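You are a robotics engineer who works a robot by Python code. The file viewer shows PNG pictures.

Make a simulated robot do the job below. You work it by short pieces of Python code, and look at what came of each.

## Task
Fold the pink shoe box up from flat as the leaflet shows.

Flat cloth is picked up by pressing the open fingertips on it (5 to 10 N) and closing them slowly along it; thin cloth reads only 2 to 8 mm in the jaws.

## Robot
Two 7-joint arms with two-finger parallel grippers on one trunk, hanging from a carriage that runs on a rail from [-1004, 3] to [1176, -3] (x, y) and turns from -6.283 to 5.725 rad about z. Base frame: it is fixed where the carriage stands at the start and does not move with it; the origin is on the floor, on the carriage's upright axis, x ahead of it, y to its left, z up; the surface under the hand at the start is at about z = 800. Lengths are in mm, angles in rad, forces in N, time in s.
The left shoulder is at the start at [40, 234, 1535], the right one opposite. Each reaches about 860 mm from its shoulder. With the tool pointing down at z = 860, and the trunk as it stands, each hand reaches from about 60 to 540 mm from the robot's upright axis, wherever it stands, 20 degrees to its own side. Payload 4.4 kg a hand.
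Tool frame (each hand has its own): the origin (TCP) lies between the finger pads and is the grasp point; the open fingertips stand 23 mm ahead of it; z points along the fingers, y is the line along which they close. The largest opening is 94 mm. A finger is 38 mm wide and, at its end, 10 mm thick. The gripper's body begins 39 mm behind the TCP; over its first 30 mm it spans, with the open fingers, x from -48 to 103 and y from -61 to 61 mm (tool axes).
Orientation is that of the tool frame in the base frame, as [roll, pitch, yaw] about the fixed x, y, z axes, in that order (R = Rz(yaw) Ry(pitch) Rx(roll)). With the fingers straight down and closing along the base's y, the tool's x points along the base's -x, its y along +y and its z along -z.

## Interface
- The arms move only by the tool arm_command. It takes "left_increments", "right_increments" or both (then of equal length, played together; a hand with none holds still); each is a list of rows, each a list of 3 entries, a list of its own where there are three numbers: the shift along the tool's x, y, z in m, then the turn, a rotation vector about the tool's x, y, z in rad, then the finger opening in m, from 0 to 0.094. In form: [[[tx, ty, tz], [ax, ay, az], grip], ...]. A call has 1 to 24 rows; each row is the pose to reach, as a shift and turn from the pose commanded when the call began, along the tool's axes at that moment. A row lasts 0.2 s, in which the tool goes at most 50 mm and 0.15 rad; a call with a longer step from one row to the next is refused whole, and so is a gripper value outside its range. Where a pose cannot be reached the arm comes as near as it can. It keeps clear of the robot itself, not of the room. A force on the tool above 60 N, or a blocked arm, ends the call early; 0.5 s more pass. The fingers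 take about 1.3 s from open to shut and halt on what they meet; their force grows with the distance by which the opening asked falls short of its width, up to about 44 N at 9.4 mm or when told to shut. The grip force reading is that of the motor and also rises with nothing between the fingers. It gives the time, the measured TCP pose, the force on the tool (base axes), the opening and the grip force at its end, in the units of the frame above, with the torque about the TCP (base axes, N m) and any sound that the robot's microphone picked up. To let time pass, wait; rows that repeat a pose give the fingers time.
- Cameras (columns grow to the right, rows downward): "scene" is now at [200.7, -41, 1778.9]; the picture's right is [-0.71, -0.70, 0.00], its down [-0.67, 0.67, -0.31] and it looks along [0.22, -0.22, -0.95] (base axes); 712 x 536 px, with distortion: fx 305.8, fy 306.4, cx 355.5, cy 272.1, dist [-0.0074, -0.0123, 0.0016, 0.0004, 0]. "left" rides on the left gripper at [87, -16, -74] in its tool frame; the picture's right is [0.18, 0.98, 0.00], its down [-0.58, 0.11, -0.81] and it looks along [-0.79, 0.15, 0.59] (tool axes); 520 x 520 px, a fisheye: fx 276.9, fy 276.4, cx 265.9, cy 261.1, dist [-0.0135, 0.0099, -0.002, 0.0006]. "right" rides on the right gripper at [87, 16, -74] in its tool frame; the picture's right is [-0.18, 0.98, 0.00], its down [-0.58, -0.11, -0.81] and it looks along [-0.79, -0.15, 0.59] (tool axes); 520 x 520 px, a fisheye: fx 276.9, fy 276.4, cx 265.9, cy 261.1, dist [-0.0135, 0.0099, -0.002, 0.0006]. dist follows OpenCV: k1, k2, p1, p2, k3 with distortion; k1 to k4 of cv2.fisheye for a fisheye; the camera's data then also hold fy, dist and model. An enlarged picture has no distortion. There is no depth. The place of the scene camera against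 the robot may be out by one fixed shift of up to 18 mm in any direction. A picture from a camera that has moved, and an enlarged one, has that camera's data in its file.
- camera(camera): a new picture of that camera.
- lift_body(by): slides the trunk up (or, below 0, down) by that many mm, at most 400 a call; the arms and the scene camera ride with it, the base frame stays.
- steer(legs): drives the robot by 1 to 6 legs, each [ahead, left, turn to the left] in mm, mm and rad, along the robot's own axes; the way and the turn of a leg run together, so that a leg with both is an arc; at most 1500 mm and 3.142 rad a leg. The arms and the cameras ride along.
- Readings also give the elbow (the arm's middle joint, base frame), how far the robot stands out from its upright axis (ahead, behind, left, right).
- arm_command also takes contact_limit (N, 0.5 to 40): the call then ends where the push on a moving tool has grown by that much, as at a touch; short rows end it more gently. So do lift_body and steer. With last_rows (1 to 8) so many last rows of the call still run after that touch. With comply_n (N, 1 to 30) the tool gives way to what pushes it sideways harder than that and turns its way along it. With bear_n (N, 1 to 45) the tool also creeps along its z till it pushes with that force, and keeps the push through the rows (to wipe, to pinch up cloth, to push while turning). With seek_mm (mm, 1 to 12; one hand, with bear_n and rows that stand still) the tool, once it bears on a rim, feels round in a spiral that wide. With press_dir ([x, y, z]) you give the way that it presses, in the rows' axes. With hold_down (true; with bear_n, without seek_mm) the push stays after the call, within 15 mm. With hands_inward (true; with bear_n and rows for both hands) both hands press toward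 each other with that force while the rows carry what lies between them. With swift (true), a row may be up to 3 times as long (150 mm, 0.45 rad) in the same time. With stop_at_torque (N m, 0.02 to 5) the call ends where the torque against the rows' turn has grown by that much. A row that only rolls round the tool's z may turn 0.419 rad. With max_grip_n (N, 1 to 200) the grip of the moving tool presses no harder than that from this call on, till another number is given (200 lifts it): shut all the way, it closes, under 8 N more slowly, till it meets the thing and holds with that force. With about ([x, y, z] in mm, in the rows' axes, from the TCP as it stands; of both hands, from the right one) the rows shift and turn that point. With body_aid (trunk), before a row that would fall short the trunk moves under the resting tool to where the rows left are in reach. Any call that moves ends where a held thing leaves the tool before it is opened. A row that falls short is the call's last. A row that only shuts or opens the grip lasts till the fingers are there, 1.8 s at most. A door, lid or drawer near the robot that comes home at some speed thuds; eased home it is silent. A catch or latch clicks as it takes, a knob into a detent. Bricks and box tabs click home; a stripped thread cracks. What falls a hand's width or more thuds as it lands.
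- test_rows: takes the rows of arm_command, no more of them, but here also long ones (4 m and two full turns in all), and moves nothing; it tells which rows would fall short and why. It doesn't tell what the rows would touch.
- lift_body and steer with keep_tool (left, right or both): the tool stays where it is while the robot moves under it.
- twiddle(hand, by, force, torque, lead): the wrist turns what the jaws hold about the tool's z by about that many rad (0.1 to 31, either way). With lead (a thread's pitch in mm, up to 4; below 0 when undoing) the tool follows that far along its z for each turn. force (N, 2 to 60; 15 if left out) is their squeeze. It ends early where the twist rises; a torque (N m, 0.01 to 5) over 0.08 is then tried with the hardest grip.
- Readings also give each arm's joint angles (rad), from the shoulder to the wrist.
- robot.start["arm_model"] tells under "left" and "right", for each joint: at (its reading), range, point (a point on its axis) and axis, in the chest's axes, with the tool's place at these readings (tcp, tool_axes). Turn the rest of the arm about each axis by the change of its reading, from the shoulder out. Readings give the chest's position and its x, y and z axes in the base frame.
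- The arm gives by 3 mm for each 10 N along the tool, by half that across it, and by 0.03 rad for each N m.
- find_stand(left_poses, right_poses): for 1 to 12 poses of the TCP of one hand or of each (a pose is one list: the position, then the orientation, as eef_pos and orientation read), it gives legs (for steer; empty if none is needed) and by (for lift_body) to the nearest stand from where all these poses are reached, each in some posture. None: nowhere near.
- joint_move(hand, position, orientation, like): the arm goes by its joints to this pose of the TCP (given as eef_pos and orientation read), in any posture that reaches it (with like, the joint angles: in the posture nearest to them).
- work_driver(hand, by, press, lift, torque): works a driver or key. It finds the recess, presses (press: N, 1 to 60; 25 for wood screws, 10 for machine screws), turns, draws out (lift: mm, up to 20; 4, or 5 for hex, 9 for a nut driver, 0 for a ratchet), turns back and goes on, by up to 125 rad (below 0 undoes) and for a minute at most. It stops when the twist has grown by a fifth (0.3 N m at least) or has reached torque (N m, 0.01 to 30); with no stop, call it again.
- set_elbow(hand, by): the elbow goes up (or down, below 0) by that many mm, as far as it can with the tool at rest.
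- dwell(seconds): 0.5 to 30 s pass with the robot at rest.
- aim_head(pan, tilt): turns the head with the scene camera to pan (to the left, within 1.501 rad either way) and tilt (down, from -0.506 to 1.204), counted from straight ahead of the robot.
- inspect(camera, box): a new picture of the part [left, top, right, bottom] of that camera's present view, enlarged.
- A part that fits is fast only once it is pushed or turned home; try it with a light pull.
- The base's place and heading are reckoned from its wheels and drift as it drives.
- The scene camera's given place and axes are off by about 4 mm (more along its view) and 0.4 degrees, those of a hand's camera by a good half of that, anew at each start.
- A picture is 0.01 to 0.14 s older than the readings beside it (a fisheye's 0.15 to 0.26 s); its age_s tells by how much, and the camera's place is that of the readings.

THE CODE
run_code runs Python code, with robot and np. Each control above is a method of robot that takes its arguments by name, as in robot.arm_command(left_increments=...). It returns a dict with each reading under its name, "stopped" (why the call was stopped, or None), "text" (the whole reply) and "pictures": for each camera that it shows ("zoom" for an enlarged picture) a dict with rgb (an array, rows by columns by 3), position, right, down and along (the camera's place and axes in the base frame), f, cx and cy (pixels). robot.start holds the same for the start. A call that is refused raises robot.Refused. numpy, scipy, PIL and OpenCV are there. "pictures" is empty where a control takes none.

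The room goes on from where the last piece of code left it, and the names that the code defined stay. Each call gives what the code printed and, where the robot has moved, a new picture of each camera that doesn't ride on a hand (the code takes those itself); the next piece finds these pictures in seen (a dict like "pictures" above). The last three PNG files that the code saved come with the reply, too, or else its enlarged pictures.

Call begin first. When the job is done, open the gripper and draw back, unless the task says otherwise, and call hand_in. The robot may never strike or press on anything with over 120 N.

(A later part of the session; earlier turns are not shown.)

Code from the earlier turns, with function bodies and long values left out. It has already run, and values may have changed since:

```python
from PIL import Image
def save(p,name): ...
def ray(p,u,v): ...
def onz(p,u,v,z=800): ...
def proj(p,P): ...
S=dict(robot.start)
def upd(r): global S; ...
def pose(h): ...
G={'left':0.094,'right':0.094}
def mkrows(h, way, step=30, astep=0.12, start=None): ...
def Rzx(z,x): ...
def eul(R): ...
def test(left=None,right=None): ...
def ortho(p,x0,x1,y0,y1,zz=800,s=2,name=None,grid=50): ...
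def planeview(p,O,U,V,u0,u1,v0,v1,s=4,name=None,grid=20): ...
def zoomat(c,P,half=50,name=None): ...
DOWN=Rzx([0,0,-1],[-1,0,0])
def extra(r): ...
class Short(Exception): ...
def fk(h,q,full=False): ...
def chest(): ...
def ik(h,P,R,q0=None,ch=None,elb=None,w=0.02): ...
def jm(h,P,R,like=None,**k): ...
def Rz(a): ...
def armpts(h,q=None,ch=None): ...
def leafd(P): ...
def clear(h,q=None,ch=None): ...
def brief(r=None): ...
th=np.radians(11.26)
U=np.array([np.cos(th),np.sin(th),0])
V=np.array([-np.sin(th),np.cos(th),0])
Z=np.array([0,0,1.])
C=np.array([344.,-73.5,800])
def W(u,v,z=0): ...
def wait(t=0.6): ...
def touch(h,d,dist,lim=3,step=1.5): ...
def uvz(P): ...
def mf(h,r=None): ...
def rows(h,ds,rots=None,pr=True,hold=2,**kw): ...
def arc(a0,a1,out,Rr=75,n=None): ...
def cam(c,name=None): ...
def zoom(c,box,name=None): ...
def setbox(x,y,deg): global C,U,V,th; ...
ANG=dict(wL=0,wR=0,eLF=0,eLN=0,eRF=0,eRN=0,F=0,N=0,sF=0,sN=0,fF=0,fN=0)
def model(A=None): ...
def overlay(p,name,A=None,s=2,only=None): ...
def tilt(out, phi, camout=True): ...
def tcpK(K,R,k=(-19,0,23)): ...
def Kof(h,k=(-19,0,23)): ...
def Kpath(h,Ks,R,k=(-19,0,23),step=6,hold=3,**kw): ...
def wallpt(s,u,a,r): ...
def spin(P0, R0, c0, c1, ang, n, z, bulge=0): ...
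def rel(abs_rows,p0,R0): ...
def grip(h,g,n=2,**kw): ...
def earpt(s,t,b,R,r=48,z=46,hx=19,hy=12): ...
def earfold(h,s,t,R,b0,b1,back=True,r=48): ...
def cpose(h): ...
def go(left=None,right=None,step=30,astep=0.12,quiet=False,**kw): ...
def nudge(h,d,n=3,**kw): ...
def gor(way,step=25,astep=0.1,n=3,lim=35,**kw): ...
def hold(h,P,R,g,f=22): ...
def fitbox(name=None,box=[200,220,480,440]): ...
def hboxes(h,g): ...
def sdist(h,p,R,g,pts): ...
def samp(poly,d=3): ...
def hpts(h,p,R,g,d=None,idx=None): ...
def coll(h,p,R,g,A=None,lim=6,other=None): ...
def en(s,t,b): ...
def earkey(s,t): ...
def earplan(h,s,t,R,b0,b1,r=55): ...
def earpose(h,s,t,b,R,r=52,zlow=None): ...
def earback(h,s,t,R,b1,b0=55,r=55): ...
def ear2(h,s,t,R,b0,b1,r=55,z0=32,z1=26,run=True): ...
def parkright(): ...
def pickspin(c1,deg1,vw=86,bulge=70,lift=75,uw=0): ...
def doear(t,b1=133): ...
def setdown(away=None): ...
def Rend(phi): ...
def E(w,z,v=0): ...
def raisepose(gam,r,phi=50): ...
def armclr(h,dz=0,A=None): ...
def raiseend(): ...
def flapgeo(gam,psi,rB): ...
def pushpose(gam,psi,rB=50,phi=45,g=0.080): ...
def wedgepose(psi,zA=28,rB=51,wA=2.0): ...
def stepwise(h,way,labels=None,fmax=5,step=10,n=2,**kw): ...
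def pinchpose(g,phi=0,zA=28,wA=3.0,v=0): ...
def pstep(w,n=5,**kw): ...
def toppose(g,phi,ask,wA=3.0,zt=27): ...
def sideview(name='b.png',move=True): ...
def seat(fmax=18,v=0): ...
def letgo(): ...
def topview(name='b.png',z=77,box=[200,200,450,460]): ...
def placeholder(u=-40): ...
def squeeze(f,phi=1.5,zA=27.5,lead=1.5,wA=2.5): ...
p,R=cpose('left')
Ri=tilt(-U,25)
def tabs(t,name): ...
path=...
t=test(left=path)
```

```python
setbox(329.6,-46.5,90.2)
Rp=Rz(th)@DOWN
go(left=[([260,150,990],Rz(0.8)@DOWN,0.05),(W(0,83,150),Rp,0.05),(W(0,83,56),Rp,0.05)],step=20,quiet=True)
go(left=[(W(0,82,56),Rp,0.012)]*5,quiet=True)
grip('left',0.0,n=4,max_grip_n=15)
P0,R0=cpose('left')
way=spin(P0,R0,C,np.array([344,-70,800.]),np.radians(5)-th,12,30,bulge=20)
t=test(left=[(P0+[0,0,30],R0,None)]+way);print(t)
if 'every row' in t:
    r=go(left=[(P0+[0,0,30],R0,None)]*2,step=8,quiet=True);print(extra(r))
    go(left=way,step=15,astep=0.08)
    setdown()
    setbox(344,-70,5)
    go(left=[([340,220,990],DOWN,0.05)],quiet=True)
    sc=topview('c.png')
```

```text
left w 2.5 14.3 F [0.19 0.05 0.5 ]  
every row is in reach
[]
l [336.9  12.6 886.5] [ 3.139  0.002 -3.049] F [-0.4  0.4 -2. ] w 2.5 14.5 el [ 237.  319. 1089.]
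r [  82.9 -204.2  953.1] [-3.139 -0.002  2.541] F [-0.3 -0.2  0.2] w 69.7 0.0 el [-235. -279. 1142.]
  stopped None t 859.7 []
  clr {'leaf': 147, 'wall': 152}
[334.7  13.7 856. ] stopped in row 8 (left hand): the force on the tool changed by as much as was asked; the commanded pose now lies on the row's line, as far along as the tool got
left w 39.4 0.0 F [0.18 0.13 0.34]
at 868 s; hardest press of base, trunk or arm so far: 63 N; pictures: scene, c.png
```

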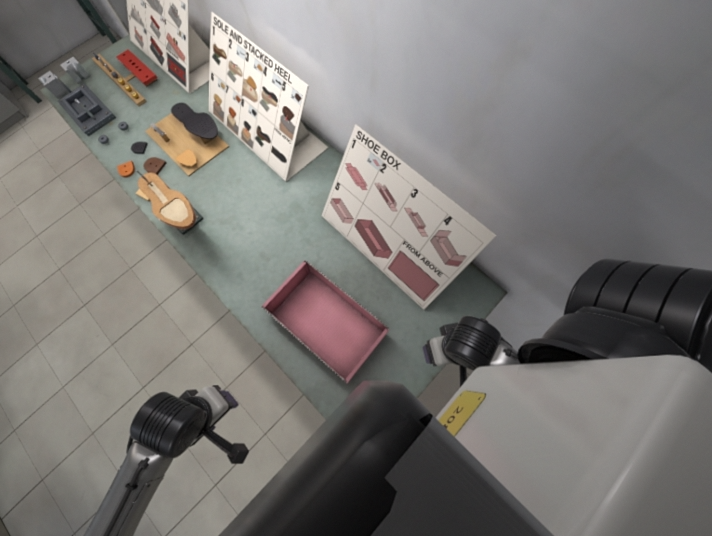

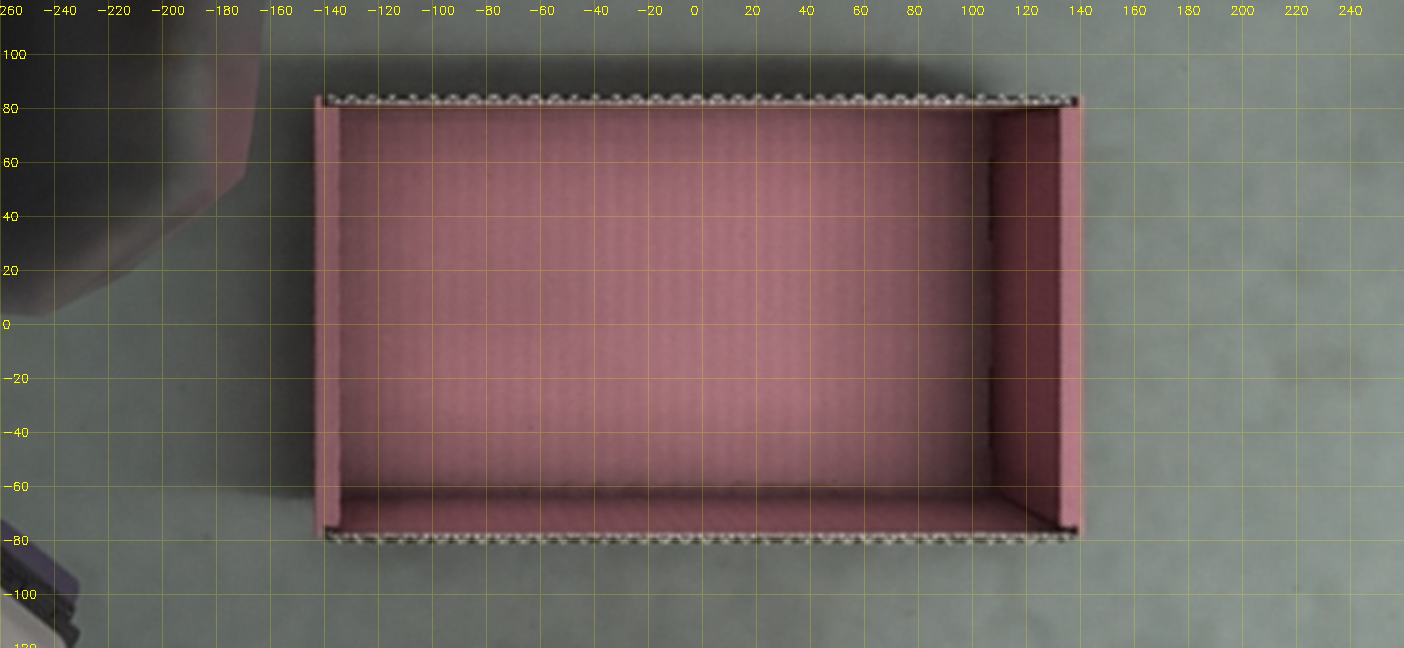

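```python
setbox(*W(-1,2.7)[:2],5);ANG.update(wL=90,wR=89)
for t,name,path in((1,'a.png',[(W(60,0,160),Rz(th)@DOWN,0.094),(W(85,0,100),tilt(-U,25),None)]),
                   (-1,'b.png',[(W(50,20,170),Rz(th)@DOWN,None),(W(0,20,170),Rz(th-1.5)@DOWN,None),(W(-60,0,160),Rz(th-np.pi+0.05)@DOWN,None),(W(-85,0,100),Rz(0.05)@tilt(U,25),None)])):
    bad=[c for c in (coll('left',*w,lim=6,other=('right',*pose('right'),G['right'])) for w in mkrows('left',path,step=25)) if c]
    tt=test(left=path);print(tt,bad)
    if 'every row' in tt and not bad:
        go(left=path,step=25,quiet=True);tabs(t,name)
p,R=cpose('left')
go(left=[(p+[0,0,80],R,None),([330,150,1010],Rz(-1.7)@DOWN,None),([300,330,1030],Rz(-0.5)@DOWN,0.094)],quiet=True)
gor([([60,-215,975],Rz(-0.6)@DOWN,0.094)]*4)
r=wait(10);brief(r)
zoomat('scene',W(0,0,40),85,'c.png');
```

```text
every row is in reach []
every row is in reach []
l [ 300.6  329.4 1029.4] [ 3.139 -0.002  2.638] F [0.8 0.5 0.2] w 93.5 0.0 el [ 148.  590. 1321.]
r [  79.  -206.7  955.9] [-3.139 -0.002  2.541] F [ 0.  -0.3 -0.7] w 93.7 0.1 el [-236. -281. 1146.]
  stopped None t 886.3 ['right hand out of reach, approached as far as the arm can: row 1 (row 1: joint 4 at its end (1 is at the shoulder); short by 12.0 mm and 0.0 rad)']
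  clr {'leaf': 149, 'wall': 152}
Traceback (most recent call last):
  File "code95", line 11, in <module>
    gor([([60,-215,975],Rz(-0.6)@DOWN,0.094)]*4)
    ~~~^^^^^^^^^^^^^^^^^^^^^^^^^^^^^^^^^^^^^^^^^
  File "code42", line 39, in gor
    r=go(right=A[i:i+n],step=45,astep=0.145,quiet=True,**kw)
  File "code42", line 22, in go
    brief(r); raise Short()
              ^^^^^^^^^^^^^
Short
at 886 s; hardest press of base, trunk or arm so far: 63 N; pictures: scene, a.png, b.png
```

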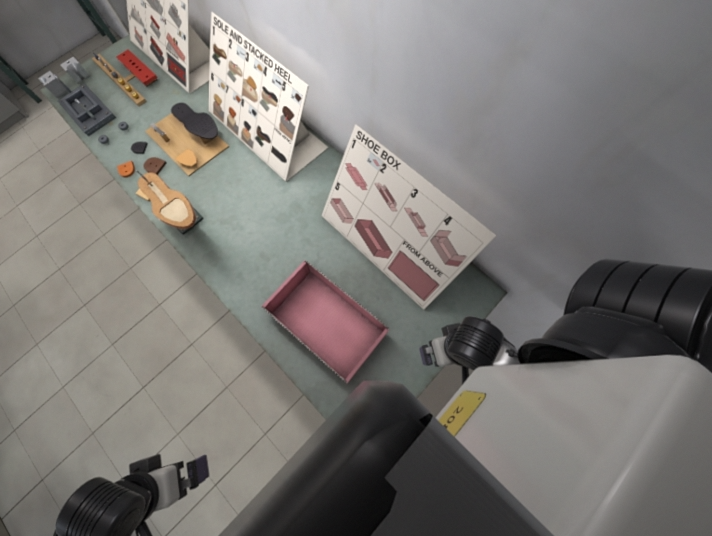

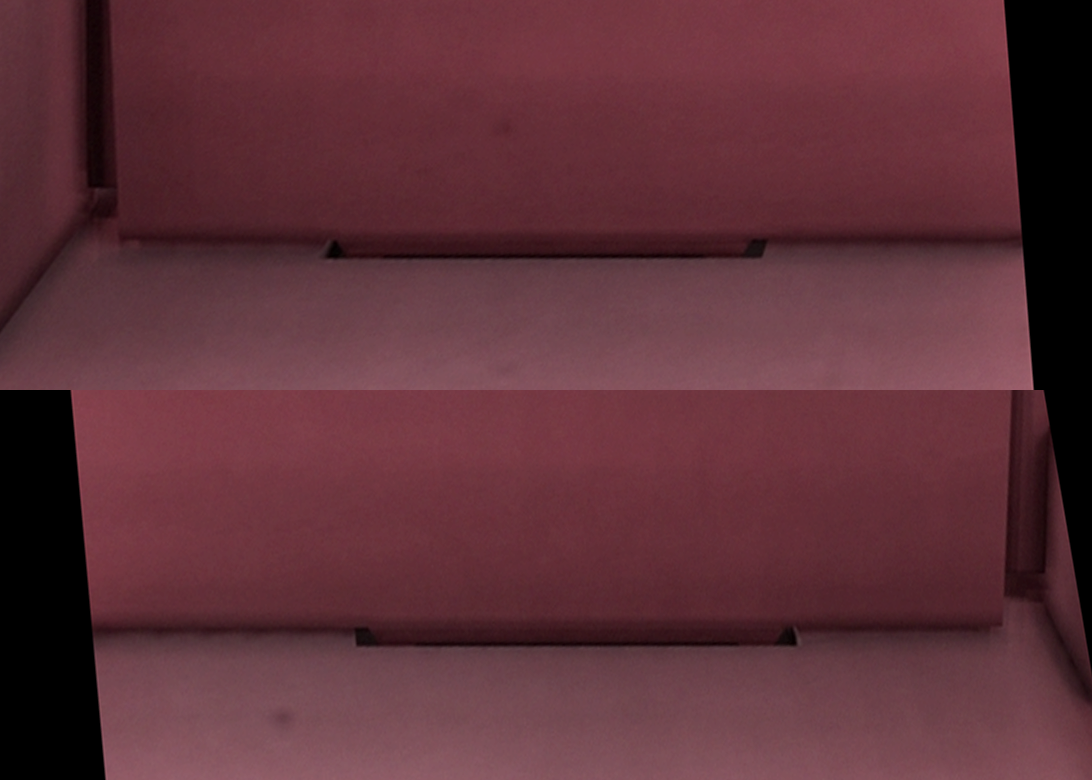

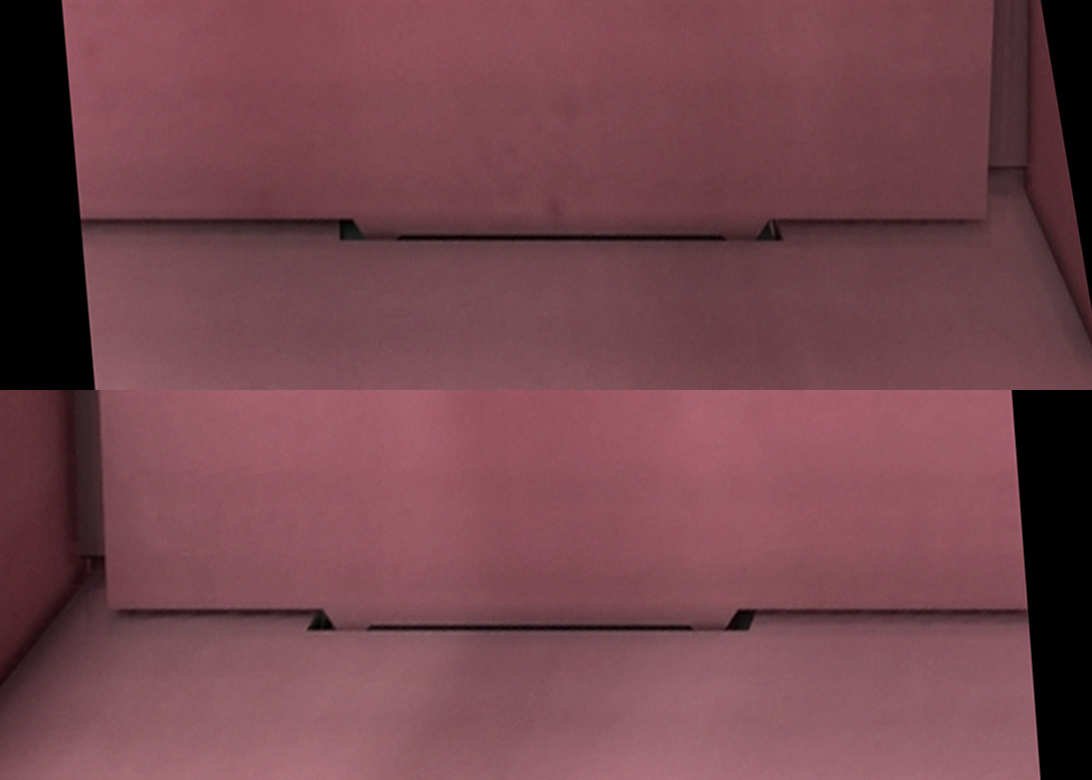

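```python
r=upd(robot.lift_body(by=143));brief(r)
r=wait(10);brief(r)
zoomat('scene',W(0,0,40),70,'c.png');
```

```text
l [ 301.7  329.9 1172.3] [ 3.139 -0.002  2.638] F [ 0.2  0.4 -0.3] w 93.5 0.1 el [ 149.  588. 1466.]
r [  78.8 -207.9 1097.6] [-3.139 -0.002  2.541] F [-0.2  0.8 -0.1] w 93.7 0.2 el [-238. -278. 1287.]
  stopped None t 888.6 []
  clr {'leaf': 217, 'wall': 151}
l [ 301.7  329.9 1172.7] [ 3.139 -0.002  2.638] F [-1.   0.3  0.4] w 93.5 0.1 el [ 149.  588. 1466.]
r [  78.8 -207.9 1098.1] [-3.139 -0.002  2.541] F [-1.1 -0.5 -0.2] w 93.7 0.1 el [-238. -278. 1287.]
  stopped None t 898.6 []
  clr {'leaf': 217, 'wall': 151}
at 899 s; hardest press of base, trunk or arm so far: 63 N; pictures: scene, c.png
```

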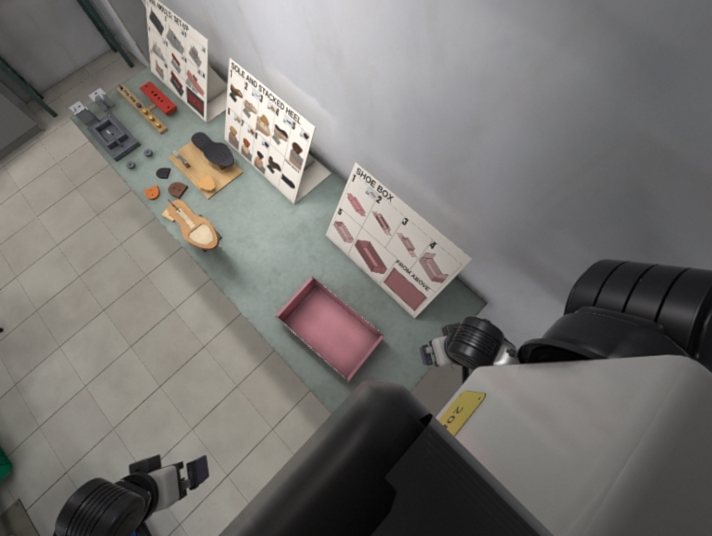

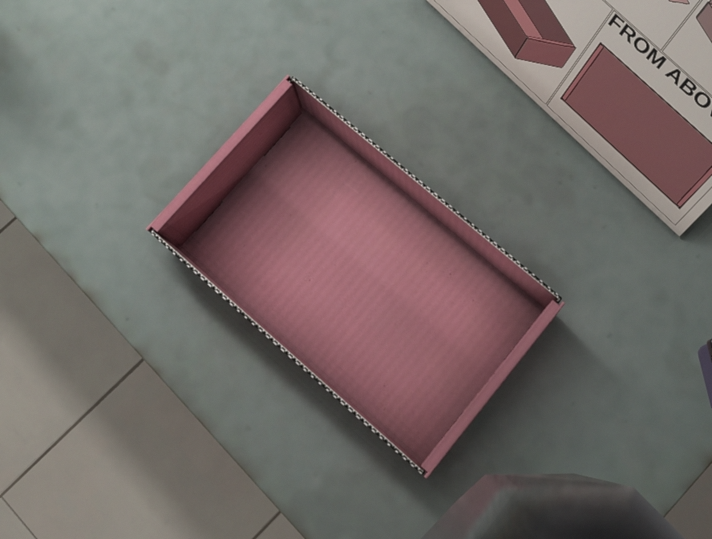

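Request:
hand_in()

```text
Handed in.
```

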